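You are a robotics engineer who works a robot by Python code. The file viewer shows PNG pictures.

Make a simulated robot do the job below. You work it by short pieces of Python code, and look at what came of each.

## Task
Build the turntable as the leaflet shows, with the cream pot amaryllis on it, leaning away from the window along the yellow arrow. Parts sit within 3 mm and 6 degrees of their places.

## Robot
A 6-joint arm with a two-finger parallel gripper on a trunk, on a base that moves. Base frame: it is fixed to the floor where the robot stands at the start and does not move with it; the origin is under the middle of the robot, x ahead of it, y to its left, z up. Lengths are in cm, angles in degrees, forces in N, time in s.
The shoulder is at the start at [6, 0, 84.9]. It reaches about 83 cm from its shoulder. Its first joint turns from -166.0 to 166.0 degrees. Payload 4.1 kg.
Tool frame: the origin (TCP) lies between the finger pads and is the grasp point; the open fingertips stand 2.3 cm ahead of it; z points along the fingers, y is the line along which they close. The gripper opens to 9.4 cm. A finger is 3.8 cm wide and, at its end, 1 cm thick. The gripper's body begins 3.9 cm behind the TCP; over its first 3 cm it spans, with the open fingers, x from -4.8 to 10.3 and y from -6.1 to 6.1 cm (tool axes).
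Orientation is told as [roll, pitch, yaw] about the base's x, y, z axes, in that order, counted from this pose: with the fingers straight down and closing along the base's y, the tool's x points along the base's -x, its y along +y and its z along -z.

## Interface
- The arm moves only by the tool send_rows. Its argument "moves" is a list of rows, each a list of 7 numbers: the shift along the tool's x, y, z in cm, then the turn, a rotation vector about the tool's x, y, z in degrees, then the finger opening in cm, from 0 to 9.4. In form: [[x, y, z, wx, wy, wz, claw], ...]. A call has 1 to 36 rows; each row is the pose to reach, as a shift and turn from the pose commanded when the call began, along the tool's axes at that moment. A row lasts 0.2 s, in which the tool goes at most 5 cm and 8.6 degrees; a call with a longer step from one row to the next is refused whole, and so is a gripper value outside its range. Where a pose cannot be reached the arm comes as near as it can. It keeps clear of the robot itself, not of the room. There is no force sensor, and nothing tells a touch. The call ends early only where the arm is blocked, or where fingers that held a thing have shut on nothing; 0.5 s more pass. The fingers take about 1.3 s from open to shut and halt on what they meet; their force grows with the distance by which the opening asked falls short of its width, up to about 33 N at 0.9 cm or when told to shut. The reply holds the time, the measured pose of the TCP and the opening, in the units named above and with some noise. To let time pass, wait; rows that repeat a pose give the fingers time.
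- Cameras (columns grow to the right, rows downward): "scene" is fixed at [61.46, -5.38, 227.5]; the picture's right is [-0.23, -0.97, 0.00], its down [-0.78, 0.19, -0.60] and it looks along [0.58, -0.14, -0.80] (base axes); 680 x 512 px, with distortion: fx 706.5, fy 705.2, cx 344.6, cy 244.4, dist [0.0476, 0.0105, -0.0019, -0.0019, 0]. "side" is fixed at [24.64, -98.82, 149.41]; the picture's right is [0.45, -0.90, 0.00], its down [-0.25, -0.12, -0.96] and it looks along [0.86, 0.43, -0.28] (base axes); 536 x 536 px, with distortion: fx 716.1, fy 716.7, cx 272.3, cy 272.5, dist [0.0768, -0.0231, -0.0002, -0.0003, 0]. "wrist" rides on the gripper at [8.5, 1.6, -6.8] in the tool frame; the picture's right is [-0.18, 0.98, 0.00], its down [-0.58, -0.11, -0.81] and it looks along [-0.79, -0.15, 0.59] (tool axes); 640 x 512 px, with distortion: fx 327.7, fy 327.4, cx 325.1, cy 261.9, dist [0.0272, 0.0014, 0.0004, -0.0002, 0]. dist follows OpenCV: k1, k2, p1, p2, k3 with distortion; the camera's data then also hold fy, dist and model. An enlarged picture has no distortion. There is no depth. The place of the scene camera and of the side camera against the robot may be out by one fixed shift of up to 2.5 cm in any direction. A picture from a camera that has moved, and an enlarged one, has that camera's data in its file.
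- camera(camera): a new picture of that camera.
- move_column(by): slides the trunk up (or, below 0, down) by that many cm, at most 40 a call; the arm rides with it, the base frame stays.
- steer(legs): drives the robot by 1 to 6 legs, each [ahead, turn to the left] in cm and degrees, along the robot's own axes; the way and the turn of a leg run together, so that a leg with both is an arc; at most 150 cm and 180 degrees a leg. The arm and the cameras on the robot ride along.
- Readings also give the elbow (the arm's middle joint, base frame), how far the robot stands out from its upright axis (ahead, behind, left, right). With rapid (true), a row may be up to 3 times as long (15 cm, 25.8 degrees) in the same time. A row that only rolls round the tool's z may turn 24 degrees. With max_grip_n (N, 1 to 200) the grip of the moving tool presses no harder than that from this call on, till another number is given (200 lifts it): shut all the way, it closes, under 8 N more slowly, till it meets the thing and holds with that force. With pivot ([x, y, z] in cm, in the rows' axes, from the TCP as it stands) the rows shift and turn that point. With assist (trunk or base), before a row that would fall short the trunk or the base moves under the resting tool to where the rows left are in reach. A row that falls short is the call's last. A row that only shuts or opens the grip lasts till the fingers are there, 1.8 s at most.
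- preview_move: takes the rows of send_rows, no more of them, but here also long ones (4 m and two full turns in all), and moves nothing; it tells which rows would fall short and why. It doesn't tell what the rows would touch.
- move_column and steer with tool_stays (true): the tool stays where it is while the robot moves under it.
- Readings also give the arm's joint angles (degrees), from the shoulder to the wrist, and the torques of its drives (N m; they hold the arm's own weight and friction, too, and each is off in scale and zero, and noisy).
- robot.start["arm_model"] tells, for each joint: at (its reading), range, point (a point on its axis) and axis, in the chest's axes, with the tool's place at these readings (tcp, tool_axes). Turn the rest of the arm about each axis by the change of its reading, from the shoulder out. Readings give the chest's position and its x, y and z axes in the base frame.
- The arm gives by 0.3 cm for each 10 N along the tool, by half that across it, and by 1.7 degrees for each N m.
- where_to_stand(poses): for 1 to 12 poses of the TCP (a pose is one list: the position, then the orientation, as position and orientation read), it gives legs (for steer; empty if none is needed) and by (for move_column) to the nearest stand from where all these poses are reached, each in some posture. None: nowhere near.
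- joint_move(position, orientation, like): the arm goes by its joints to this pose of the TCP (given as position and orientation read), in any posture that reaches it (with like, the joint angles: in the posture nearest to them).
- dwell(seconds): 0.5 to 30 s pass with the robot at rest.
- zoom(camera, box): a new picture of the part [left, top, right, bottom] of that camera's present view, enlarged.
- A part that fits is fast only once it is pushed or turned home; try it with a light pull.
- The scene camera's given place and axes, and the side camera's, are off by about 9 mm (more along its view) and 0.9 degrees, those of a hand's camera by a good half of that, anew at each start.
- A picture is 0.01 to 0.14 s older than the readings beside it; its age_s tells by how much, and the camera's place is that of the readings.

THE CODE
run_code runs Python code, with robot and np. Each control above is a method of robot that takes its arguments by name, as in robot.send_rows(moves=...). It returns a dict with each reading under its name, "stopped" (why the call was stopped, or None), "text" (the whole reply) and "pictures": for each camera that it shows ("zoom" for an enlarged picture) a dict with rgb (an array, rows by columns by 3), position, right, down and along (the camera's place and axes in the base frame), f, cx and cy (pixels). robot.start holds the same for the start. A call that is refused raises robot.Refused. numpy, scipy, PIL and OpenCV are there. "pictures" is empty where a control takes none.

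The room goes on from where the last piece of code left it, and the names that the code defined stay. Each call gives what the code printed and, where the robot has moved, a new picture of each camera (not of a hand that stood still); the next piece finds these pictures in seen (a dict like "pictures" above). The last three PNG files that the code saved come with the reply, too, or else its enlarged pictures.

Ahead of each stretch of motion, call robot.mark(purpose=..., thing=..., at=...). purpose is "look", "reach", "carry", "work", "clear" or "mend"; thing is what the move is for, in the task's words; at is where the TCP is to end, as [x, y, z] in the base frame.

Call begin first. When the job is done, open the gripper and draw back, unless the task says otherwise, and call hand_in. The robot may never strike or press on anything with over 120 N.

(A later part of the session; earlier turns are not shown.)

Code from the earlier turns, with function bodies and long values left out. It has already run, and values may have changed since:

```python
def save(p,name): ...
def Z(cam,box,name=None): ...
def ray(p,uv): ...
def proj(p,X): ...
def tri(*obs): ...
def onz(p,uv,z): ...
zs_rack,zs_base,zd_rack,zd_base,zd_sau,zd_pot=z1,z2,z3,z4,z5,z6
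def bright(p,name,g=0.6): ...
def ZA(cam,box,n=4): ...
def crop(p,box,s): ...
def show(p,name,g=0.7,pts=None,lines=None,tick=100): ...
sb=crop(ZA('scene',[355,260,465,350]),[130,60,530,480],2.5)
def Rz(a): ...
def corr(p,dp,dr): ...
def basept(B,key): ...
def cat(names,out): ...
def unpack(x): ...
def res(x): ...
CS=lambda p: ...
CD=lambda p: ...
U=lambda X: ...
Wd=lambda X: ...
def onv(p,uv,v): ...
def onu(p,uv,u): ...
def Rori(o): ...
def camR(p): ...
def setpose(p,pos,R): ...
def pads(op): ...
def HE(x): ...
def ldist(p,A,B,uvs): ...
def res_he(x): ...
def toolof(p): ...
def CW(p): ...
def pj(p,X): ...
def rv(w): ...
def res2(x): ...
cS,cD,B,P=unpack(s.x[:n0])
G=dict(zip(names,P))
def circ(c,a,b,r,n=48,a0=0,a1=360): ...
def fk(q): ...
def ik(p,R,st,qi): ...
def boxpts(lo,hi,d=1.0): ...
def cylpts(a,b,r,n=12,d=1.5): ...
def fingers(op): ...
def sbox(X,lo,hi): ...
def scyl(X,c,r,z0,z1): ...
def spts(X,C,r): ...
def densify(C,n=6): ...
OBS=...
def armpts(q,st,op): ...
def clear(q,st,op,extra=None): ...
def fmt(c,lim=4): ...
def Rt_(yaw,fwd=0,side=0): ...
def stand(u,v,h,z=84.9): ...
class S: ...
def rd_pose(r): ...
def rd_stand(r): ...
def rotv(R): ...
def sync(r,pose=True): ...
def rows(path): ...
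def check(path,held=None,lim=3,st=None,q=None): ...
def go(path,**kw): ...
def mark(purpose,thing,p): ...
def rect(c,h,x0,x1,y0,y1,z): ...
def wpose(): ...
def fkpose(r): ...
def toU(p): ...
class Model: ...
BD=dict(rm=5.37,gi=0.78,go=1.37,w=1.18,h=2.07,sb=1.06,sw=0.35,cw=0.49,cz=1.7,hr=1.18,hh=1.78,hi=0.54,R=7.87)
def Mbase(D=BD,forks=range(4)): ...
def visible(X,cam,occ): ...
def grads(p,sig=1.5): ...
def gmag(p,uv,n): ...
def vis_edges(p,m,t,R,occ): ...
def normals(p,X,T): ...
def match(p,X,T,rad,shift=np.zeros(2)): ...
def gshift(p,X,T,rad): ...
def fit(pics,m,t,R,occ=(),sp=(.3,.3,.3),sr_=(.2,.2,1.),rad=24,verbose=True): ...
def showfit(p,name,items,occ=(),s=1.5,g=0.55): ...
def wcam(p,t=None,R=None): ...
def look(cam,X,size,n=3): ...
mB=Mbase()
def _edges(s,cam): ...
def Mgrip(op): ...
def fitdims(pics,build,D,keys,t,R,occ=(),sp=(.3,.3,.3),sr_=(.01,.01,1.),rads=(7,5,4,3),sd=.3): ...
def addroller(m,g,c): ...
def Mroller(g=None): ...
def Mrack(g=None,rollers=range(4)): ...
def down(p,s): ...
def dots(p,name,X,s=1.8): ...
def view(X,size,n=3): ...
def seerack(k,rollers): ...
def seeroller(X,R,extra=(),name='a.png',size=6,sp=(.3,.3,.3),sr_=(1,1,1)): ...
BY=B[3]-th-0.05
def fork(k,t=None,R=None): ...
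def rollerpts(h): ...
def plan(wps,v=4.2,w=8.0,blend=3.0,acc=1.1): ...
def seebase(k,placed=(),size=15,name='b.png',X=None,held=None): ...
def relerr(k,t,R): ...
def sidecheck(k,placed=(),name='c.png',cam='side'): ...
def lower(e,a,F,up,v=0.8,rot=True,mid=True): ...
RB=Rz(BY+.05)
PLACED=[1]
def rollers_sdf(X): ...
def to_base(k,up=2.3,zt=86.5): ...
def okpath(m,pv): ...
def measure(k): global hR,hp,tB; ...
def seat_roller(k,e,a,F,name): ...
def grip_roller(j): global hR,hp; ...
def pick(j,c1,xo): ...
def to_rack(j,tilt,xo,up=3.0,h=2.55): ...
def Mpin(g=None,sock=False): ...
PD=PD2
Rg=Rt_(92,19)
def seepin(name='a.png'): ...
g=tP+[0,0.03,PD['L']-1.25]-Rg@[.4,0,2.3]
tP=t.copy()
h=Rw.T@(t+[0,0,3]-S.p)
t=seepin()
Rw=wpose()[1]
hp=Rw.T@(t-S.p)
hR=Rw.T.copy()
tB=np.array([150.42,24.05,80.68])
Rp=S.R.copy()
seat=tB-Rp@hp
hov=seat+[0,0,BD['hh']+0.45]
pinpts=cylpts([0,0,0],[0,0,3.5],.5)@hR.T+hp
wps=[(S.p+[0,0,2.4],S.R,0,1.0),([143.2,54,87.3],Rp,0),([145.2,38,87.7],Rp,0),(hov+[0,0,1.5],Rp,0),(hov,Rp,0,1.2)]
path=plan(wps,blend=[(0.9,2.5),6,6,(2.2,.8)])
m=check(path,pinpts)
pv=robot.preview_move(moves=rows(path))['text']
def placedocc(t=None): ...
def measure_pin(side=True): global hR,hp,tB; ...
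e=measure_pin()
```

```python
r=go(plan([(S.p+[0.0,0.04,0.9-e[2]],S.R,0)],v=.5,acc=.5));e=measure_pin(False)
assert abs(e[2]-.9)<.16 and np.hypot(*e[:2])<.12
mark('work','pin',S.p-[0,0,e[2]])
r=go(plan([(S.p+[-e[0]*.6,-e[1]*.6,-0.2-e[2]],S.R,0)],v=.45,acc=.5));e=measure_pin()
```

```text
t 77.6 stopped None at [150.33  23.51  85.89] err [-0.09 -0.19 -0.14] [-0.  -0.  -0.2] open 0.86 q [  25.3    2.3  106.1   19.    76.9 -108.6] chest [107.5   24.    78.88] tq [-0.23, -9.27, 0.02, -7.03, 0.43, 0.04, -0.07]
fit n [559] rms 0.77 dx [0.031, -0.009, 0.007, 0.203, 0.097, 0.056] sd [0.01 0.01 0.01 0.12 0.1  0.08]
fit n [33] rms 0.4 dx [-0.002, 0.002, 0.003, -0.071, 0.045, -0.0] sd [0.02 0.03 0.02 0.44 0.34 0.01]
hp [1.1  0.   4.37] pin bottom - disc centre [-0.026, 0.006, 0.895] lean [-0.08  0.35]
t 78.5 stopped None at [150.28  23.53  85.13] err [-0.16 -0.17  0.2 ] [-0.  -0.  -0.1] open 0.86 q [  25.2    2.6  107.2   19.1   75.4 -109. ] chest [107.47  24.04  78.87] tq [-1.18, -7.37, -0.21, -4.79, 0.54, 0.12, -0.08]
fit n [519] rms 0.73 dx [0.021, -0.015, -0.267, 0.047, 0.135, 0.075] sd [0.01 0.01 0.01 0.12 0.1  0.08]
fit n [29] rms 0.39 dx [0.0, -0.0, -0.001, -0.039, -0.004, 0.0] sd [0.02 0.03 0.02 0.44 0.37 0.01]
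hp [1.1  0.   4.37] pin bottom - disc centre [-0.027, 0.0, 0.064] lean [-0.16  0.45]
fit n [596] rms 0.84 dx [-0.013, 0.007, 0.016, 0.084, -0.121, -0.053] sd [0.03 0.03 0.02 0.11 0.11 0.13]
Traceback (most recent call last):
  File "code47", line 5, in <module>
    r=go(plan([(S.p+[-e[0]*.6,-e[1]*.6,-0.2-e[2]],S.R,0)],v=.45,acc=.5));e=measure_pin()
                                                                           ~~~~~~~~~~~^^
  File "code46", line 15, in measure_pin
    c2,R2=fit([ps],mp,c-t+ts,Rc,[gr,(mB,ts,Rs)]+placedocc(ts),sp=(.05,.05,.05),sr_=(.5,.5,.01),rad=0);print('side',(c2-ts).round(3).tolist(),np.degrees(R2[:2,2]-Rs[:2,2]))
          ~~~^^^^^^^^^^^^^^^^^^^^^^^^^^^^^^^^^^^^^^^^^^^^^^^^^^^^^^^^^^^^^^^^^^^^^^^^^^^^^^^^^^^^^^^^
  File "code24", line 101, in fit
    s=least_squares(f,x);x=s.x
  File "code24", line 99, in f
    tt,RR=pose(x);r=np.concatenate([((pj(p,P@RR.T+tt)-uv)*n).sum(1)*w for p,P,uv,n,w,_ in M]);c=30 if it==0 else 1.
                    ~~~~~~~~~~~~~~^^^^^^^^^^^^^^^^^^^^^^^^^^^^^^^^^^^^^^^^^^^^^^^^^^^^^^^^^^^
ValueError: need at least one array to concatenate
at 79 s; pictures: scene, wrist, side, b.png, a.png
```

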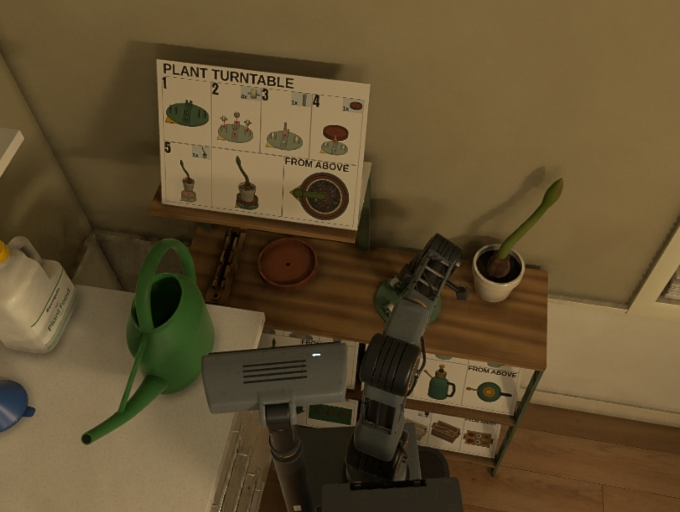

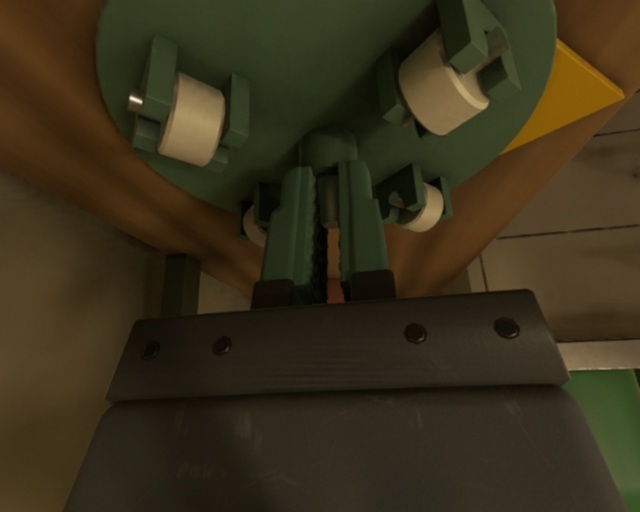

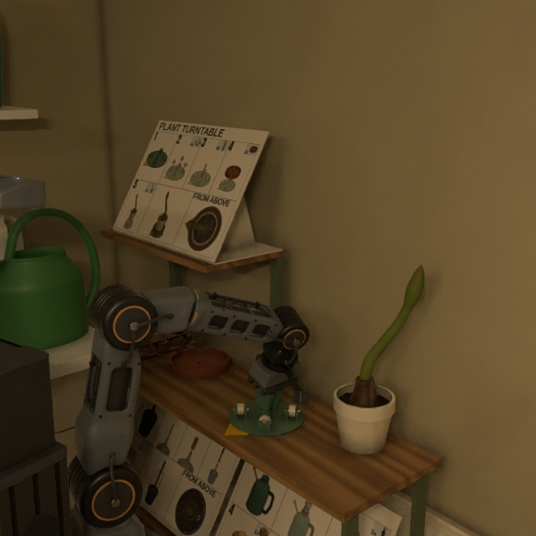

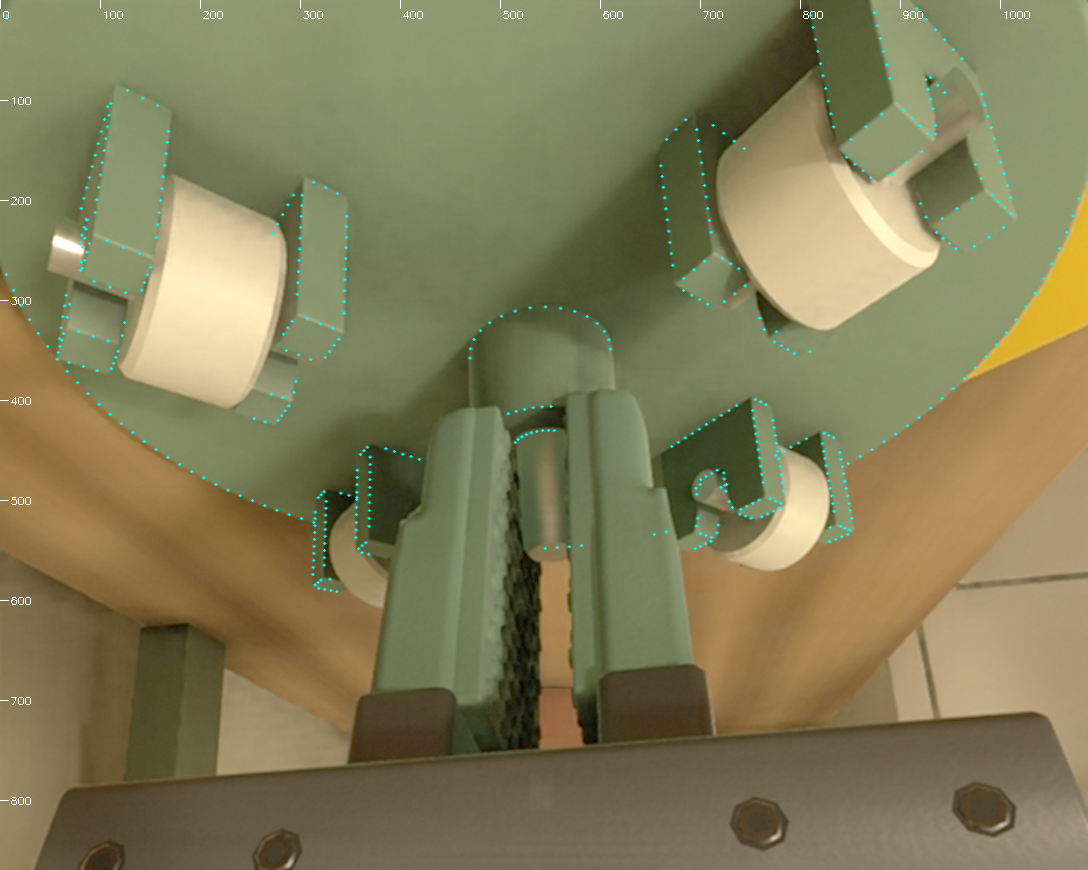

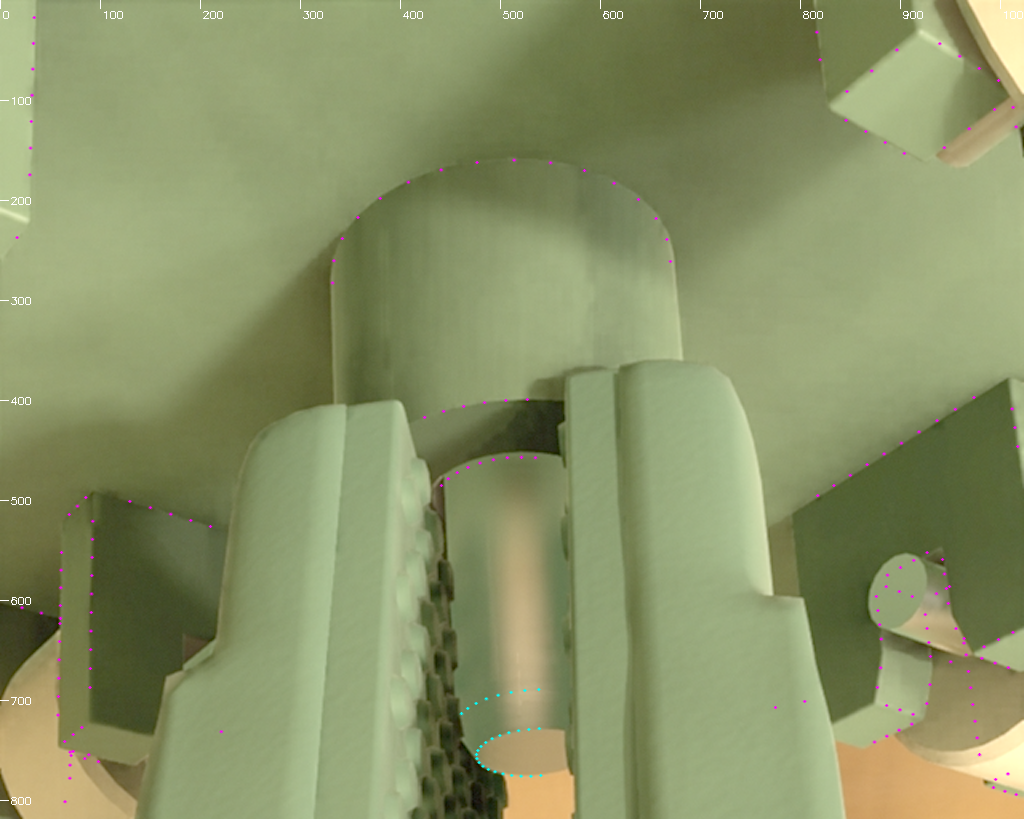

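```python
l4=crop(ZA('scene',[275,95,388,180],8),[250,150,460,380],5);show(l4,'a.png',.7)
SD=dict(R=7.45,Ri=6.95,H=2.75,fl=1.33,hr=0.57)
def Msau(g=None):
    g=g or SD;m=Model();z=np.array([0,0,1.])
    m.cyl(0*z,g['H']*z,g['R'],ri=g['Ri']);m.cyl(0*z,g['fl']*z,g['R'],False,ri=g['hr'])
    for h,r_,n in[(0,g['R'],150),(g['H'],g['R'],150),(g['H'],g['Ri'],150),(g['fl'],g['Ri'],100),(g['fl'],g['hr'],40)]: m.ringn(h*z,z,r_,n)
    return m
tS=np.array([155.24,55.28,80.03])
ss=look('scene',tS+[0,0,1.5],20,5);ds=look('side',tS+[0,0,1.5],20,5)
SD,tS0,_=fitdims([ss,toU(CD(zd_sau))],Msau,SD,list(SD),tS,np.eye(3),sr_=(.01,.01,.01),rads=(4,3,2.5))
showfit(ss,'b.png',[(Msau(),tS0,np.eye(3))],s=1.6);showfit(toU(CD(zd_sau)),'c.png',[(Msau(),tS0,np.eye(3))],s=2)
```

```text
rms 0.56 [155.237, 55.294, 80.224] [ 0. -0. -0.] {'R': 7.454, 'Ri': 6.942, 'H': 2.396, 'fl': 1.192, 'hr': 0.553}
at 79 s; pictures: a.png, b.png, c.png
```

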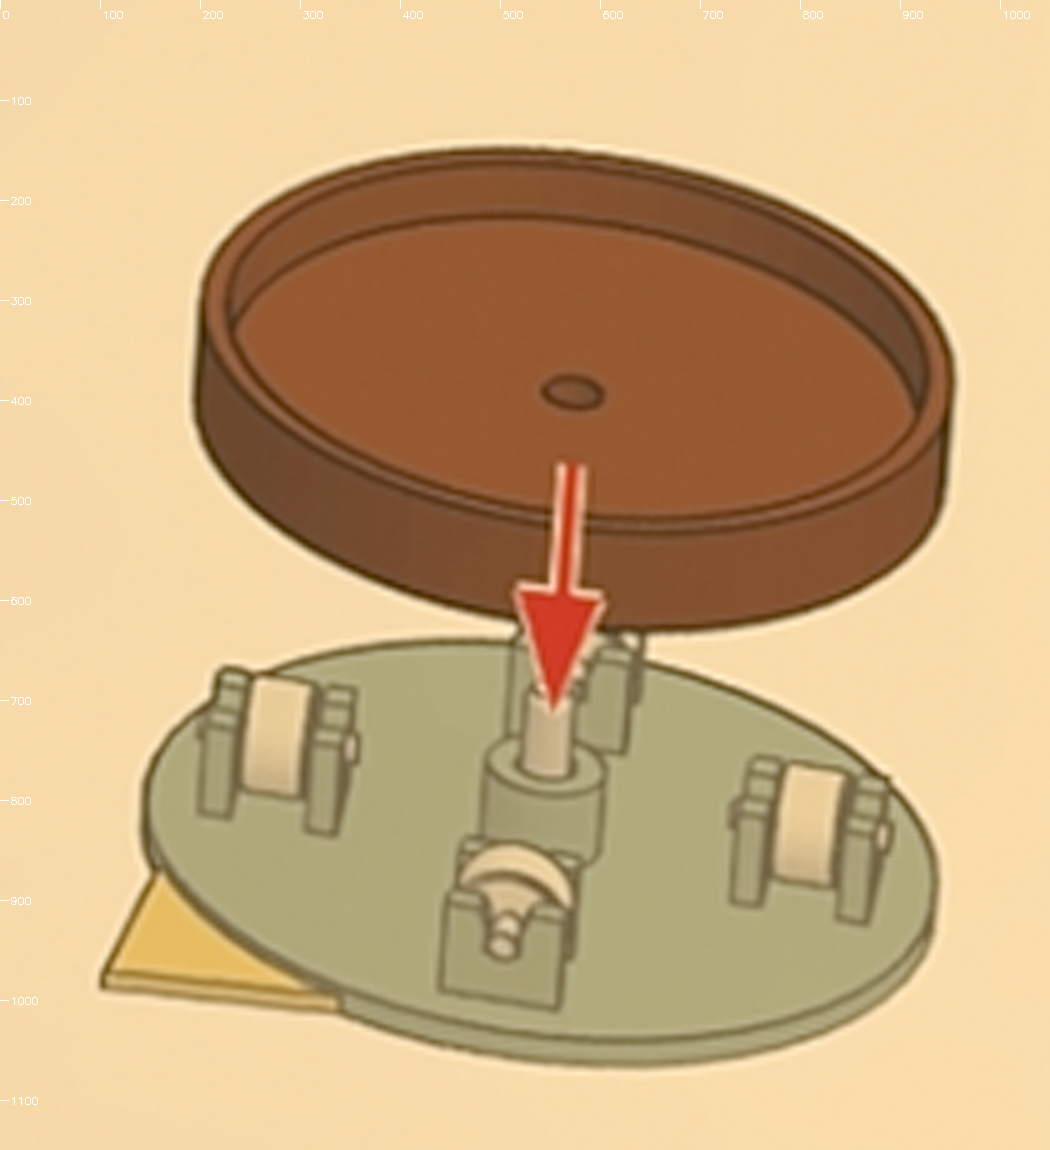

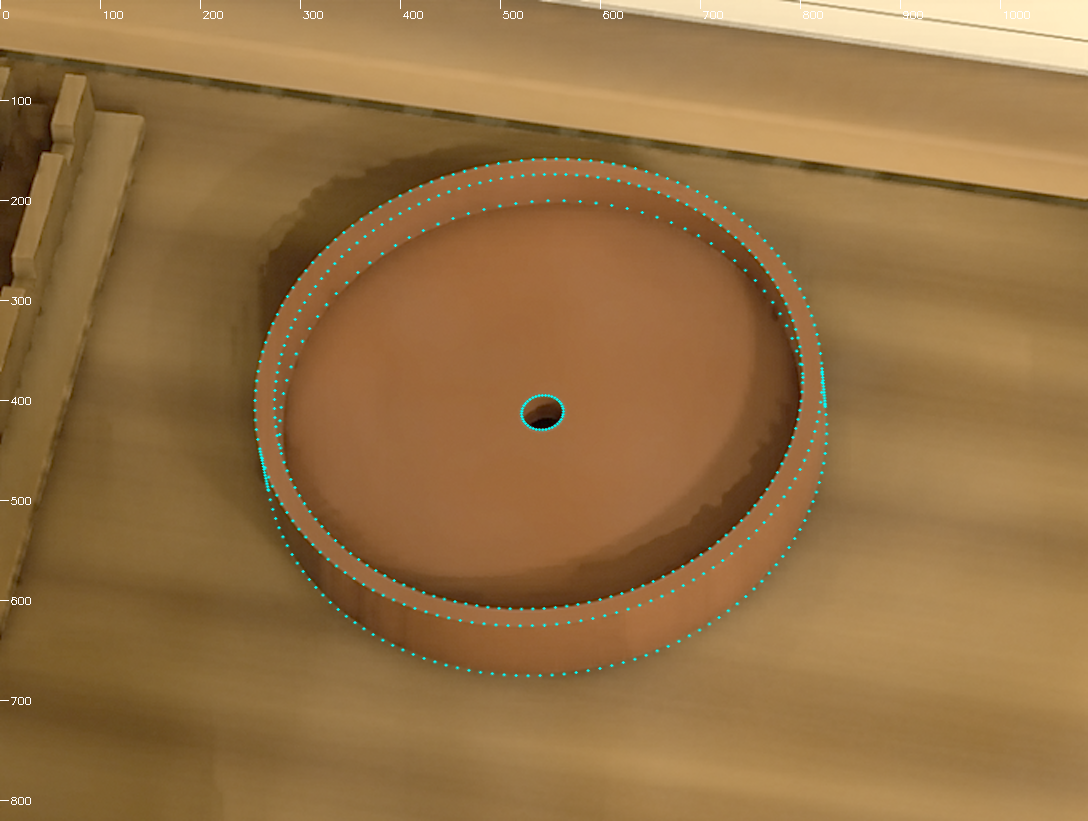

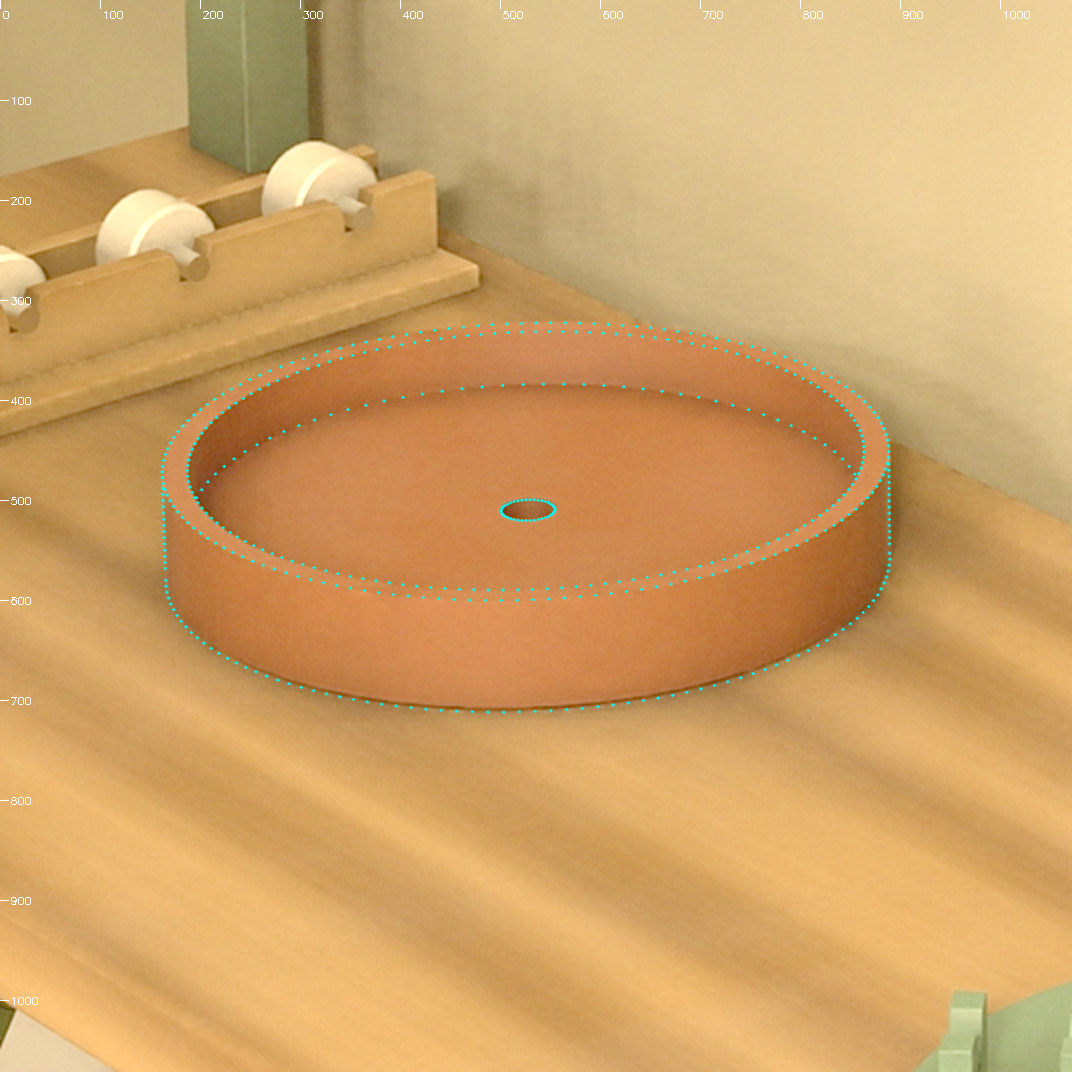

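```python
mark('clear','pin',S.p+[0,0,.3])
p=S.p+[0,0,.28];r=go([(p,S.R,0.0),(p,S.R,2.4)])
tB=tB+[0,0,.26];Rw=wpose()[1];mp=Mpin(PD)
t,R=seebase(0,PLACED,size=18,X=tB+[0,0,1],held=(mp,tB,np.eye(3)));tB=t.copy()
p,Rw=view(t+[0,0,2.3],7);oc=[(Mgrip(S.r['opening']),S.p,Rw),(mB,t,R)]
c,Rc=fit([p],mp,t,R,oc,sp=(.03,.03,.2),sr_=(2,2,.01),rad=12);showfit(p,'a.png',[(mp,c,Rc),(mB,t,R)],oc[:1],1.6)
print('pin bottom',c-t,'lean',np.degrees(Rc[:2,2]-R[:2,2]))
OBS['pin']=lambda X:scyl(X,tB[:2],0.5,80,84.35)
OBS['saucer']=lambda X:np.minimum(scyl(X,tS0[:2],7.45,80,81.3),np.maximum(scyl(X,tS0[:2],7.45,80,82.55),6.94-np.linalg.norm(X[:,:2]-tS0[:2],axis=1)))
tS=tS0+[0.05,0,-0.2];Rg=Rt_(92);g=tS+Rz(182)@[7.07,0,0]+[0,0,SD['fl']+0.08+2.3];pre=g+[0,0,2.0]
wps=[(S.p+[0,0,1.9],S.R,2.4,1.3),([147.3,38,86.3],Rt_(92,11),2.5),(pre,Rg,2.6)]
path=plan(wps,blend=[(.7,2.5),6]);m=check(path);pv=robot.preview_move(moves=rows(path))['text'];print(pv)
```

```text
t 79.6 stopped None at [150.35  23.62  85.24] err [-0.09 -0.08  0.03] [ 0.01 -0.19 -0.26] open 2.36 q [  25.2    2.5  107.2   19.1   75.5 -108.9] chest [107.49  24.05  78.87] tq [0.06, -9.0, -0.13, -7.38, 0.33, 0.18, -0.08]
fit n [512] rms 0.75 dx [0.013, -0.03, -0.054, 0.154, 0.123, 0.055] sd [0.01 0.01 0.01 0.12 0.1  0.09]
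fit n [79] rms 0.57 dx [-0.012, 0.004, 0.039, -0.276, -0.1, -0.0] sd [0.02 0.03 0.03 0.88 0.4  0.01]
pin bottom [-0.01  0.    0.04] lean [-0.1   0.28]
13 rows; ikerr 0.0 qmin [ -27.   -3.   88.   -0.   70. -109.] qmax [ 25.  16. 110.  19.  78. -52.] upper/fore@10:1.7 shelf/fing@0:2.9 saucer/fing@11:0.8 base/fing@0:2.1 rollers/fing@4:1.2 pin/fing@2:0.4
every row is in reach
at 80 s; pictures: scene, wrist, side, b.png, a.png
```

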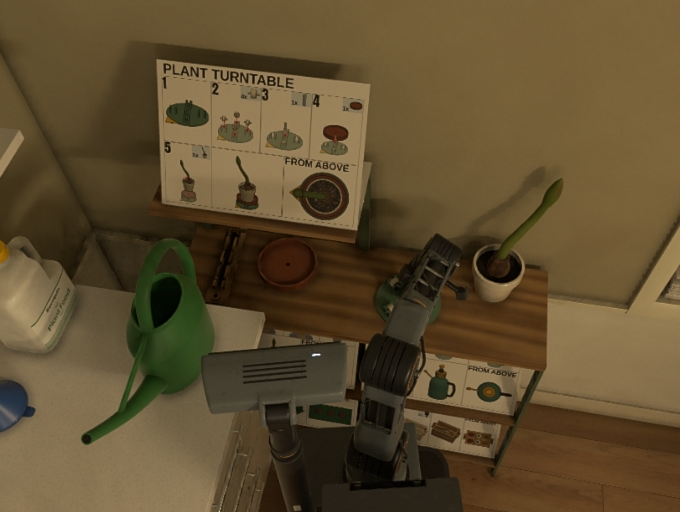

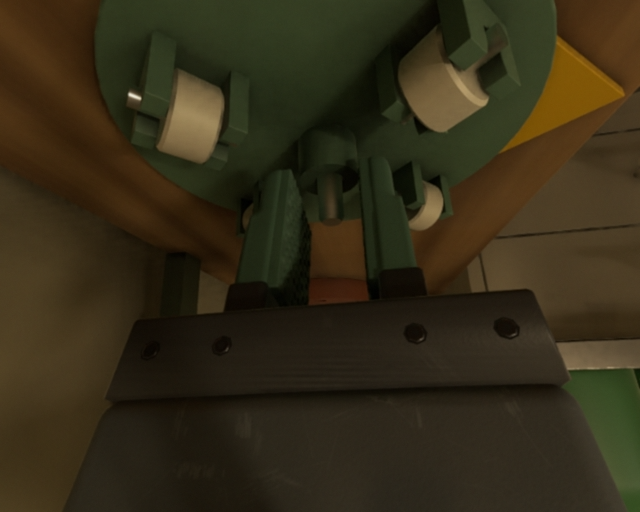

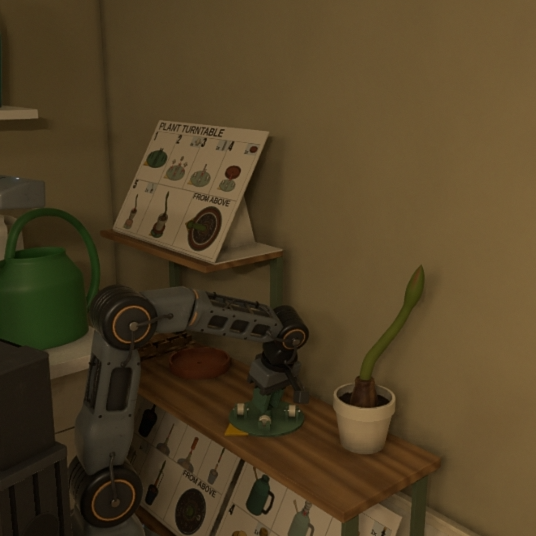

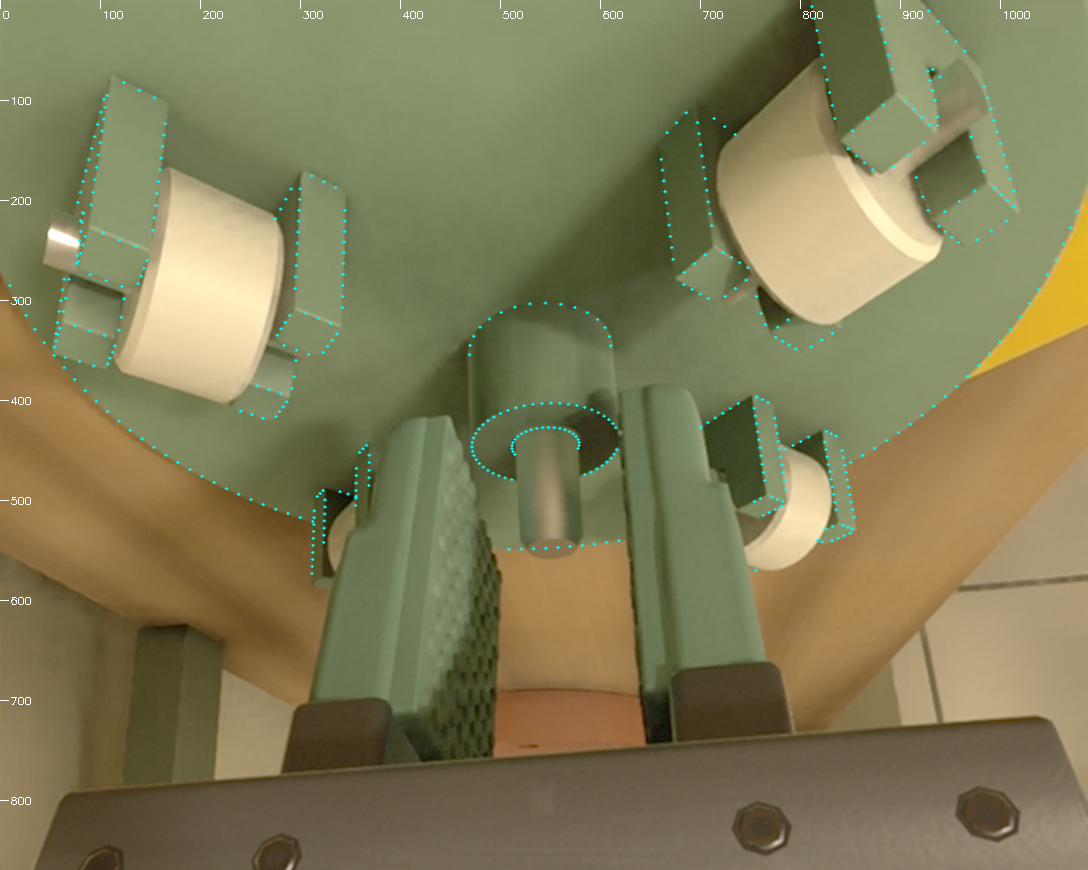

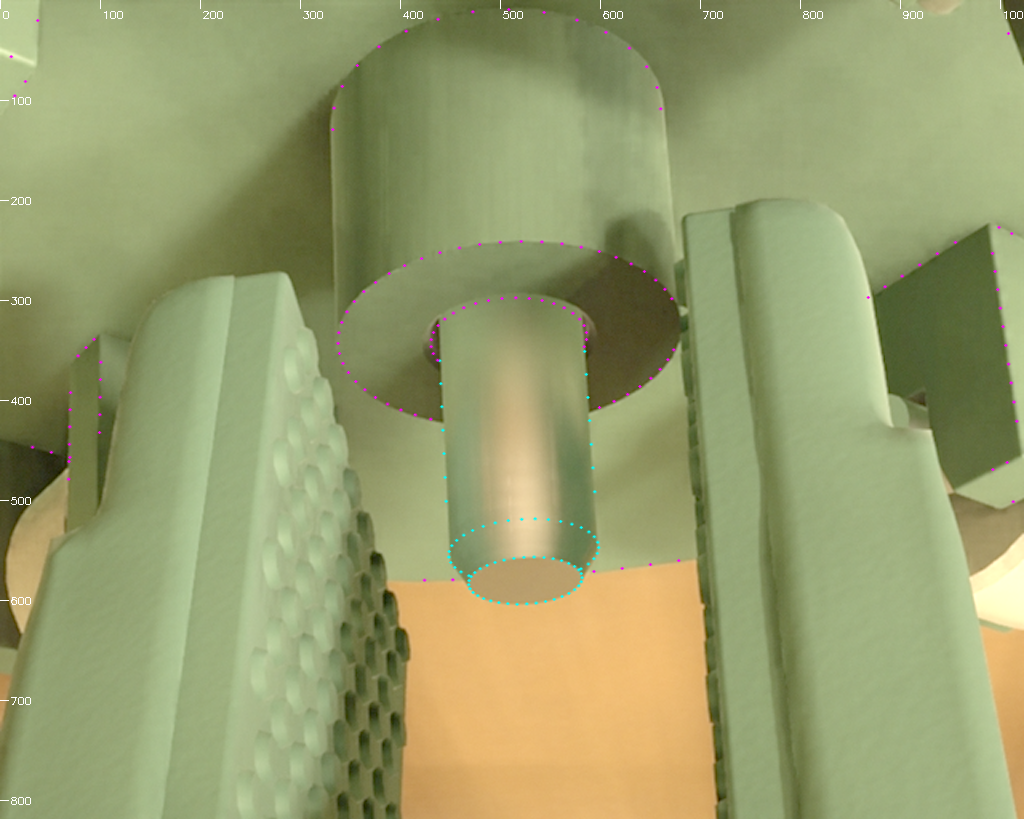

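```python
wps=[(S.p+[0,0,2.2],S.R,2.6,1.3),([147.6,38,86.4],Rt_(92,11),2.6),(pre,Rg,2.6)]
path=plan(wps,blend=[(.8,2.2),6]);m=check(path);assert m['upper'][0]>1.4 and m['pin'][0]>.5
mark('reach','saucer',g);r=go(path)
def seesau(t,R=np.eye(3),sr_=(.3,.3,.01),sp=(.2,.2,.2),extra=(),name='a.png',rad=24):
    p,Rw=view(t+R@[0,0,1.5],24);oc=[(Mgrip(S.r['opening']),S.p,Rw)]+list(extra);m=Msau()
    t,R=fit([p],m,t,R,oc,sp=sp,sr_=sr_,rad=rad);showfit(p,name,[(m,t,R)],oc,1.7);seesau.p=p;return t,R
t,R_=seesau(tS);print(t)
```

```text
13 rows; ikerr 0.0 qmin [ -27.   -3.   88.   -0.   70. -109.] qmax [ 25.  16. 109.  19.  78. -52.] upper/fore@6:1.7 shelf/fing@0:2.9 saucer/fing@11:0.8 base/fing@0:2.2 rollers/fing@4:1.2 pin/fing@2:0.7
t 82.6 stopped None at [148.32  54.93  85.69] err [ 0.1  -0.12  0.09] [ 0.2   0.01 -0.2 ] open 2.63 q [-26.4  16.2  87.5   0.1  76.2 -51.7] chest [107.48  24.07  78.87] tq [-0.24, -13.12, -0.03, -7.26, 0.0, -0.04, -0.06]
fit n [351] rms 0.55 dx [-0.13, 0.046, -0.143, 0.107, 0.006, 0.0] sd [0.01 0.01 0.02 0.16 0.15 0.01]
[155.16  55.34  79.88]
at 83 s; pictures: scene, wrist, side, a.png
```

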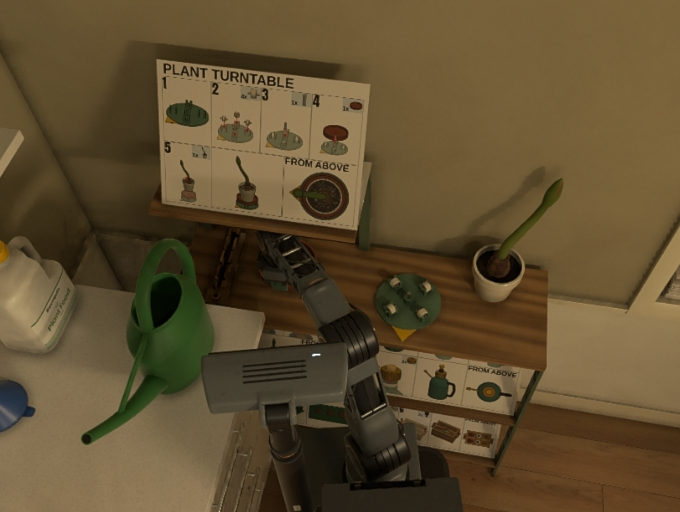

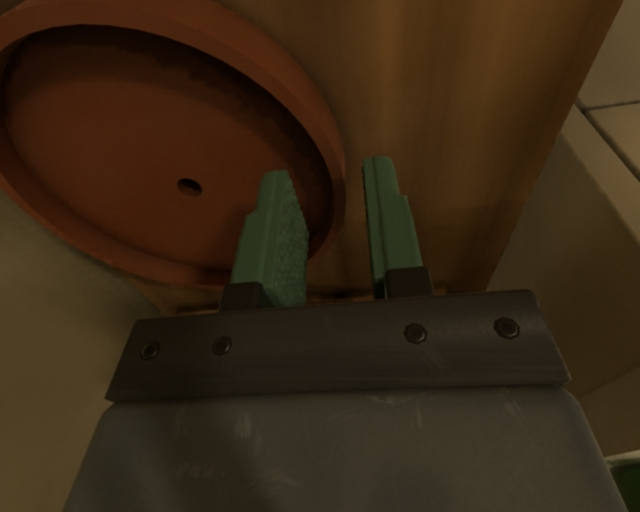

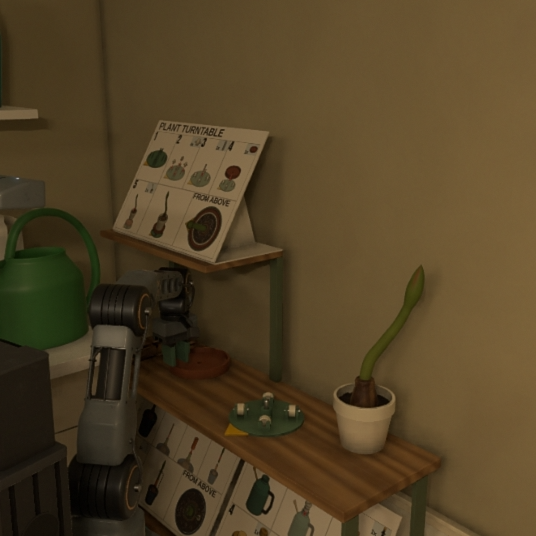

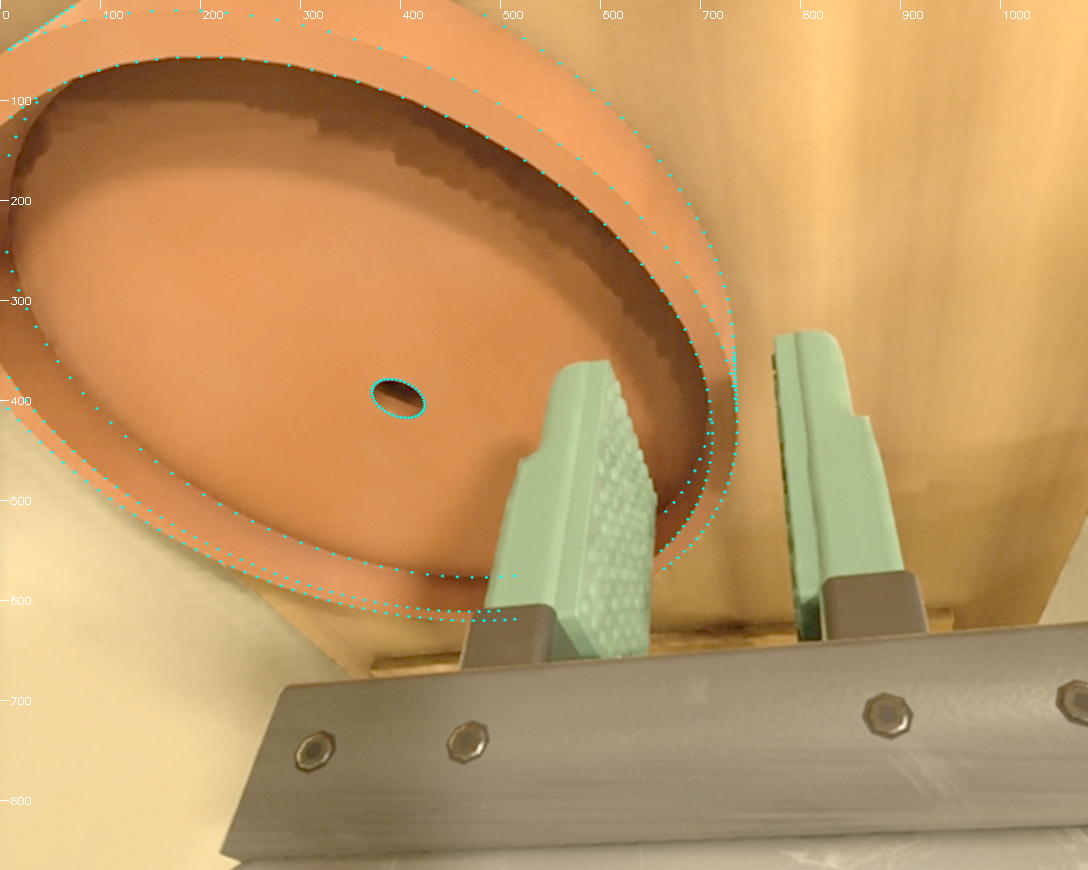

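```python
tS=t.copy();g=tS+Rz(182)@[7.07,0,0]+[0,0,SD['fl']+0.05+2.3]
r=go(plan([(g,Rg,1.9)],v=1.1));t,R_=seesau(tS);Rw=wpose()[1];h=Rw.T@(t-S.p);print('saucer in tool',h)
assert abs(h[1]+7.07)<.2 and abs(h[2]-3.54)<.13
r=go([(S.p,S.R,0.0)],max_grip_n=200);tq0=np.array(r['joint torques'])
t,R_=seesau(t,sr_=(1,1,.01));Rw=wpose()[1];hp=Rw.T@(t-S.p);hR=Rw.T@R_;print(hp,np.degrees(hR[:2,2]))
mark('carry','saucer',tB+[-7.07,-.25,6.1])
r=go(plan([(S.p+[-0.4,0,2.2],rv([0,-2,0])@S.R,0)],v=.9,acc=.6))
Rw=wpose()[1];t,R_=seesau(S.p+Rw@hp-[0,0,.2],sr_=(3,5,.01),sp=(.3,.3,.5));hp=Rw.T@(t-S.p);hR=Rw.T@R_;print(t,'lean',np.degrees(R_[:2,2]),hp,np.degrees(hR[:2,2]))
ps=look('side',t+[-2,0,2],22);showfit(ps,'b.png',[(Msau(),t+tS0-tS,R_)],[(Mgrip(.6),S.p+tS0-tS,Rw)],2)
```

```text
t 83.6 stopped None at [148.14  55.15  83.51] err [0.05 0.05 0.09] [ 0.2   0.01 -0.2 ] open 2.06 q [-26.7  16.6  90.5   0.2  72.7 -51.5] chest [107.49  24.07  78.87] tq [-0.44, -13.61, -0.04, -6.81, 0.0, -0.13, -0.03]
fit n [315] rms 0.58 dx [0.074, -0.025, -0.1, 0.078, -0.014, 0.0] sd [0.02 0.03 0.03 0.18 0.17 0.01]
saucer in tool [ 0.02 -7.15  3.63]
t 84.5 stopped None at [148.13  55.11  83.51] err [0.04 0.02 0.09] [ 0.2   0.01 -0.2 ] open 0.83 q [-26.6  16.6  90.6   0.1  72.7 -51.5] chest [107.48  24.06  78.87] tq [-0.54, -13.15, -0.08, -7.1, 0.0, -0.05, -0.05]
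fit n [276] rms 0.61 dx [-0.073, 0.048, -0.02, 0.07, -0.177, -0.0] sd [0.03 0.03 0.03 0.22 0.23 0.01]
[-0.03 -7.08  3.65] [-0.12  0.3 ]
t 85.8 stopped None at [147.64  55.16  85.58] err [-0.05  0.06 -0.04] [ 0.07 -0.1  -0.2 ] open 0.82 q [-27.6  14.5  89.8  -1.4  74.  -50.1] chest [107.49  24.06  78.87] tq [-0.61, -13.79, 0.23, -7.62, -0.2, -0.23, -0.02]
fit n [275] rms 0.68 dx [0.009, 0.006, 0.17, 0.052, -2.179, -0.0] sd [0.03 0.03 0.03 0.21 0.23 0.01]
[154.9   55.36  82.2 ] lean [-2.18 -0.05] [-0.04 -7.09  3.68] [-0.09  0.17]
at 86 s; pictures: scene, wrist, side, a.png, b.png
```

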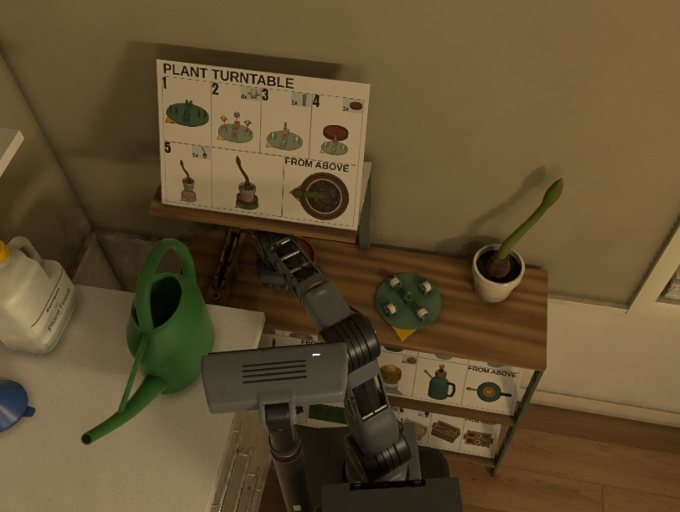

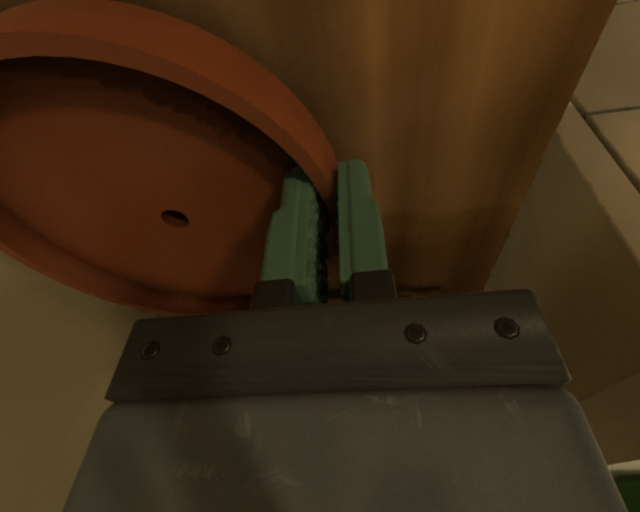

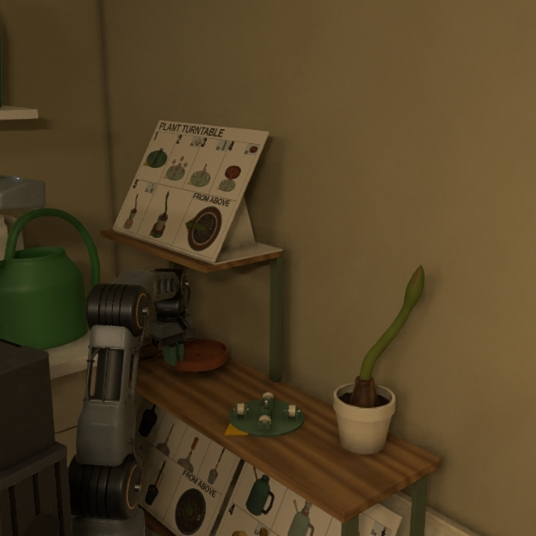

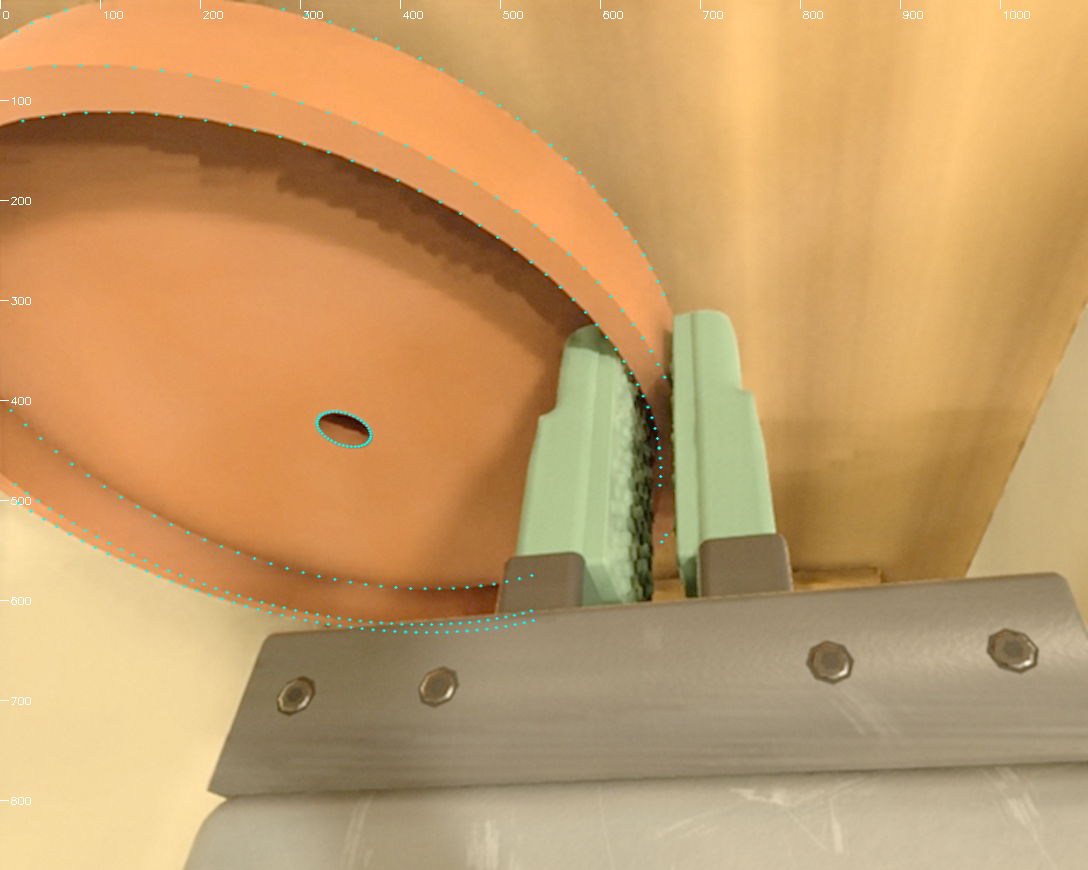

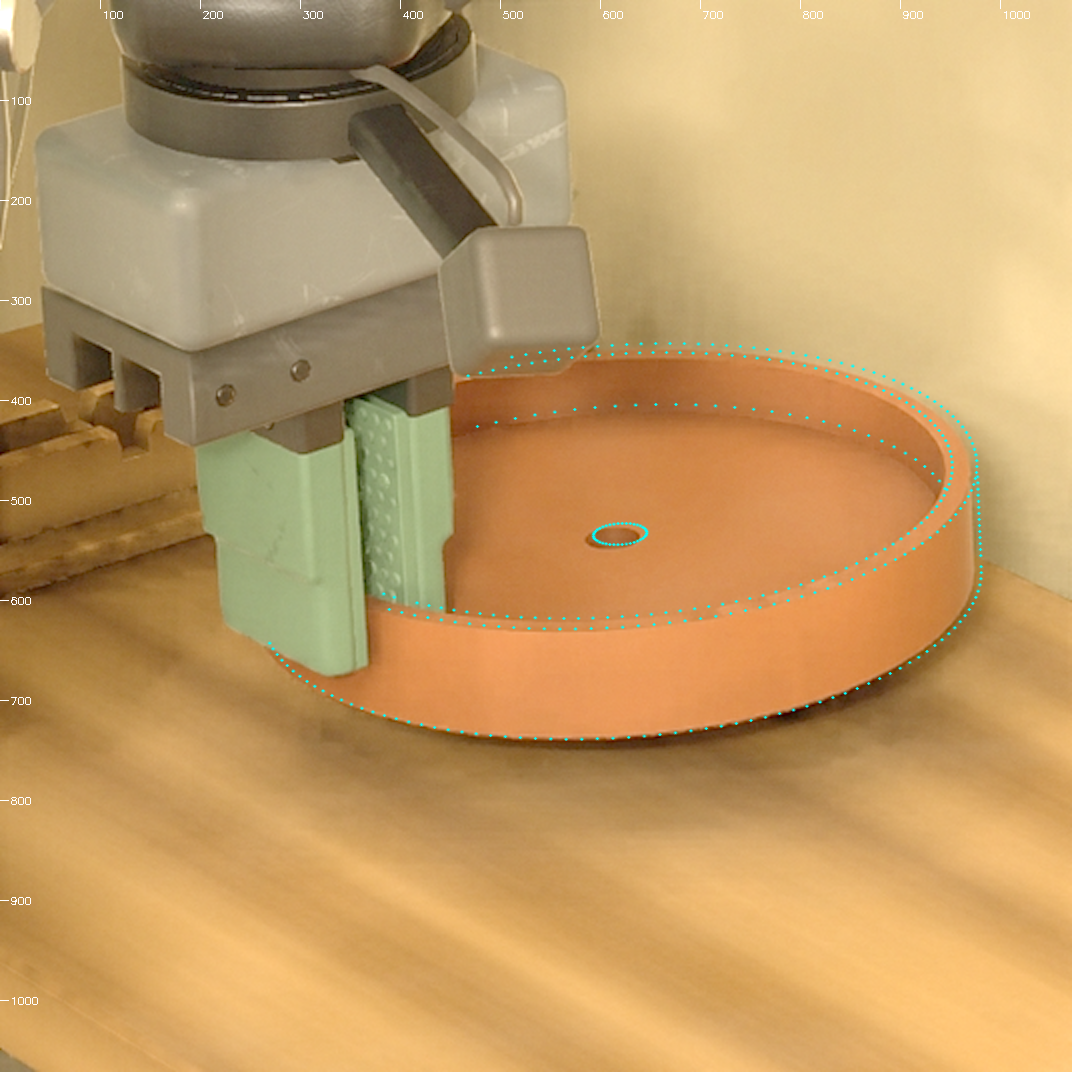

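```python
OBS.pop('saucer');tB=np.array([150.45,24.07,80.66])
saupts=np.vstack([circ([0,0,z],[1,0,0],[0,1,0],r_,60) for z,r_ in[(0,7.45),(2.4,7.45),(0,6),(0,4.5),(0,3),(0,1.5)]])@hR.T+hp
Rp=Rt_(92);ZS=BD['sb']+1.5;seat=tB+[0,0,ZS]-Rp@hp;hov=tB+[0,0,3.6+0.45]-Rp@hp;print(seat,hov)
Rm=rv([0,-4,0])@Rp
wps=[([143.2,46,87.6],Rm,0),([142.4,35,88.8],Rm,0),(hov+[0,0,.6],Rp,0),(hov,Rp,0,1.0)]
path=plan(wps,blend=[5,5,(2,.5)],v=3,acc=.8);m=check(path,saupts);pv=robot.preview_move(moves=rows(path))['text'];print(pv)
assert m['upper'][0]>1.3 and m['pin'][0]>.4 and m['rollers'][0]>.7 and pv.startswith('every')
r=go(path)
def Mbase2():
    m=Mbase();A=Rz(-BY)@(U(G['arrow'])-U(B[:3]))
    for uv in[(267,787),(616,839)]: m.segn(A,Rz(-BY)@(U(onz(CS(sb),uv,G['arrow'][2]))-U(B[:3])),30)
    return m
mB2=Mbase2();tB0=U(B[:3])+[-.012,.006,.008]
def measure_sau():
    global hp,hR,tB
    Rw=wpose()[1];c,Rc=seesau(S.p+Rw@hp,Rw@hR,sr_=(1,1,.01),sp=(.1,.1,.1),rad=10);hp=Rw.T@(c-S.p);hR=Rw.T@Rc
    p,Rw=view(tB+[-6,-3,0],17);oc=[(Mgrip(S.r['opening']),S.p,Rw),(Msau(),c,Rc)]+placedocc()
    t,R=fit([p],mB2,tB,RB,oc,sp=(.15,.15,.15),sr_=(.15,.15,.15));showfit(p,'a.png',[(mB2,t,R)],oc,1.5);tB=t.copy()
    print('hp',hp,'wrist: saucer-seat',(c-t-[0,0,ZS]).round(3).tolist(),'lean',np.degrees(Rc[:2,2]))
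    off=tB0-t;gr=(Mgrip(S.r['opening']),S.p+off,Rw);A=armpts(S.q,S.st,1);arm=Model();X=np.vstack([A['fore'][::3],A['cam'][::2]])+off;arm.sol.append(lambda Y:cKDTree(X).query(Y,distance_upper_bound=3)[0]-1.6)
    ps=look('side',tB0+[0,0,3.5],20,4);pc=look('scene',tB0+[0,0,3.5],20,4)
    c2,R2=fit([ps,pc],Msau(),c+off,Rc,[gr,(arm,np.zeros(3),np.eye(3))],sp=(.15,.15,.15),sr_=(.5,.5,.01),rad=6)
    print('fixed: saucer-seat',(c2-tB0-[0,0,ZS]).round(3).tolist(),'lean',np.degrees(R2[:2,2]))
    showfit(ps,'b.png',[(Msau(),c2,R2),(mB2,tB0,RB),(Mpin(PD),tB0+[0,0,.04],RB)],[gr]+placedocc(tB0),2);showfit(pc,'c.png',[(Msau(),c2,R2),(mB2,tB0,RB)],[gr,(arm,np.zeros(3),np.eye(3))],1.6)
    return c-t-[0,0,ZS],c2-tB0-[0,0,ZS]
from scipy.spatial import cKDTree
e1,e2=measure_sau()
```

```text
[143.37  23.79  86.9 ] [143.37  23.79  88.39]
15 rows; ikerr 0.0 qmin [-27. -15.  91.  -2.  72. -95.] qmax [ 17.  14. 117.   0.  78. -51.] upper/fore@7:1.2 shelf/held@0:2.0 rollers/held@14:1.5 pin/held@12:1.0
every row is in reach
Traceback (most recent call last):
  File "code52", line 8, in <module>
    assert m['upper'][0]>1.3 and m['pin'][0]>.4 and m['rollers'][0]>.7 and pv.startswith('every')
           ^^^^^^^^^^^^^^^^^^^^^^^^^^^^^^^^^^^^^^^^^^^^^^^^^^^^^^^^^^^^^^^^^^^^^^^^^^^^^^^^^^^^^^
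AssertionError
at 86 s; pictures: scene, wrist, side
```

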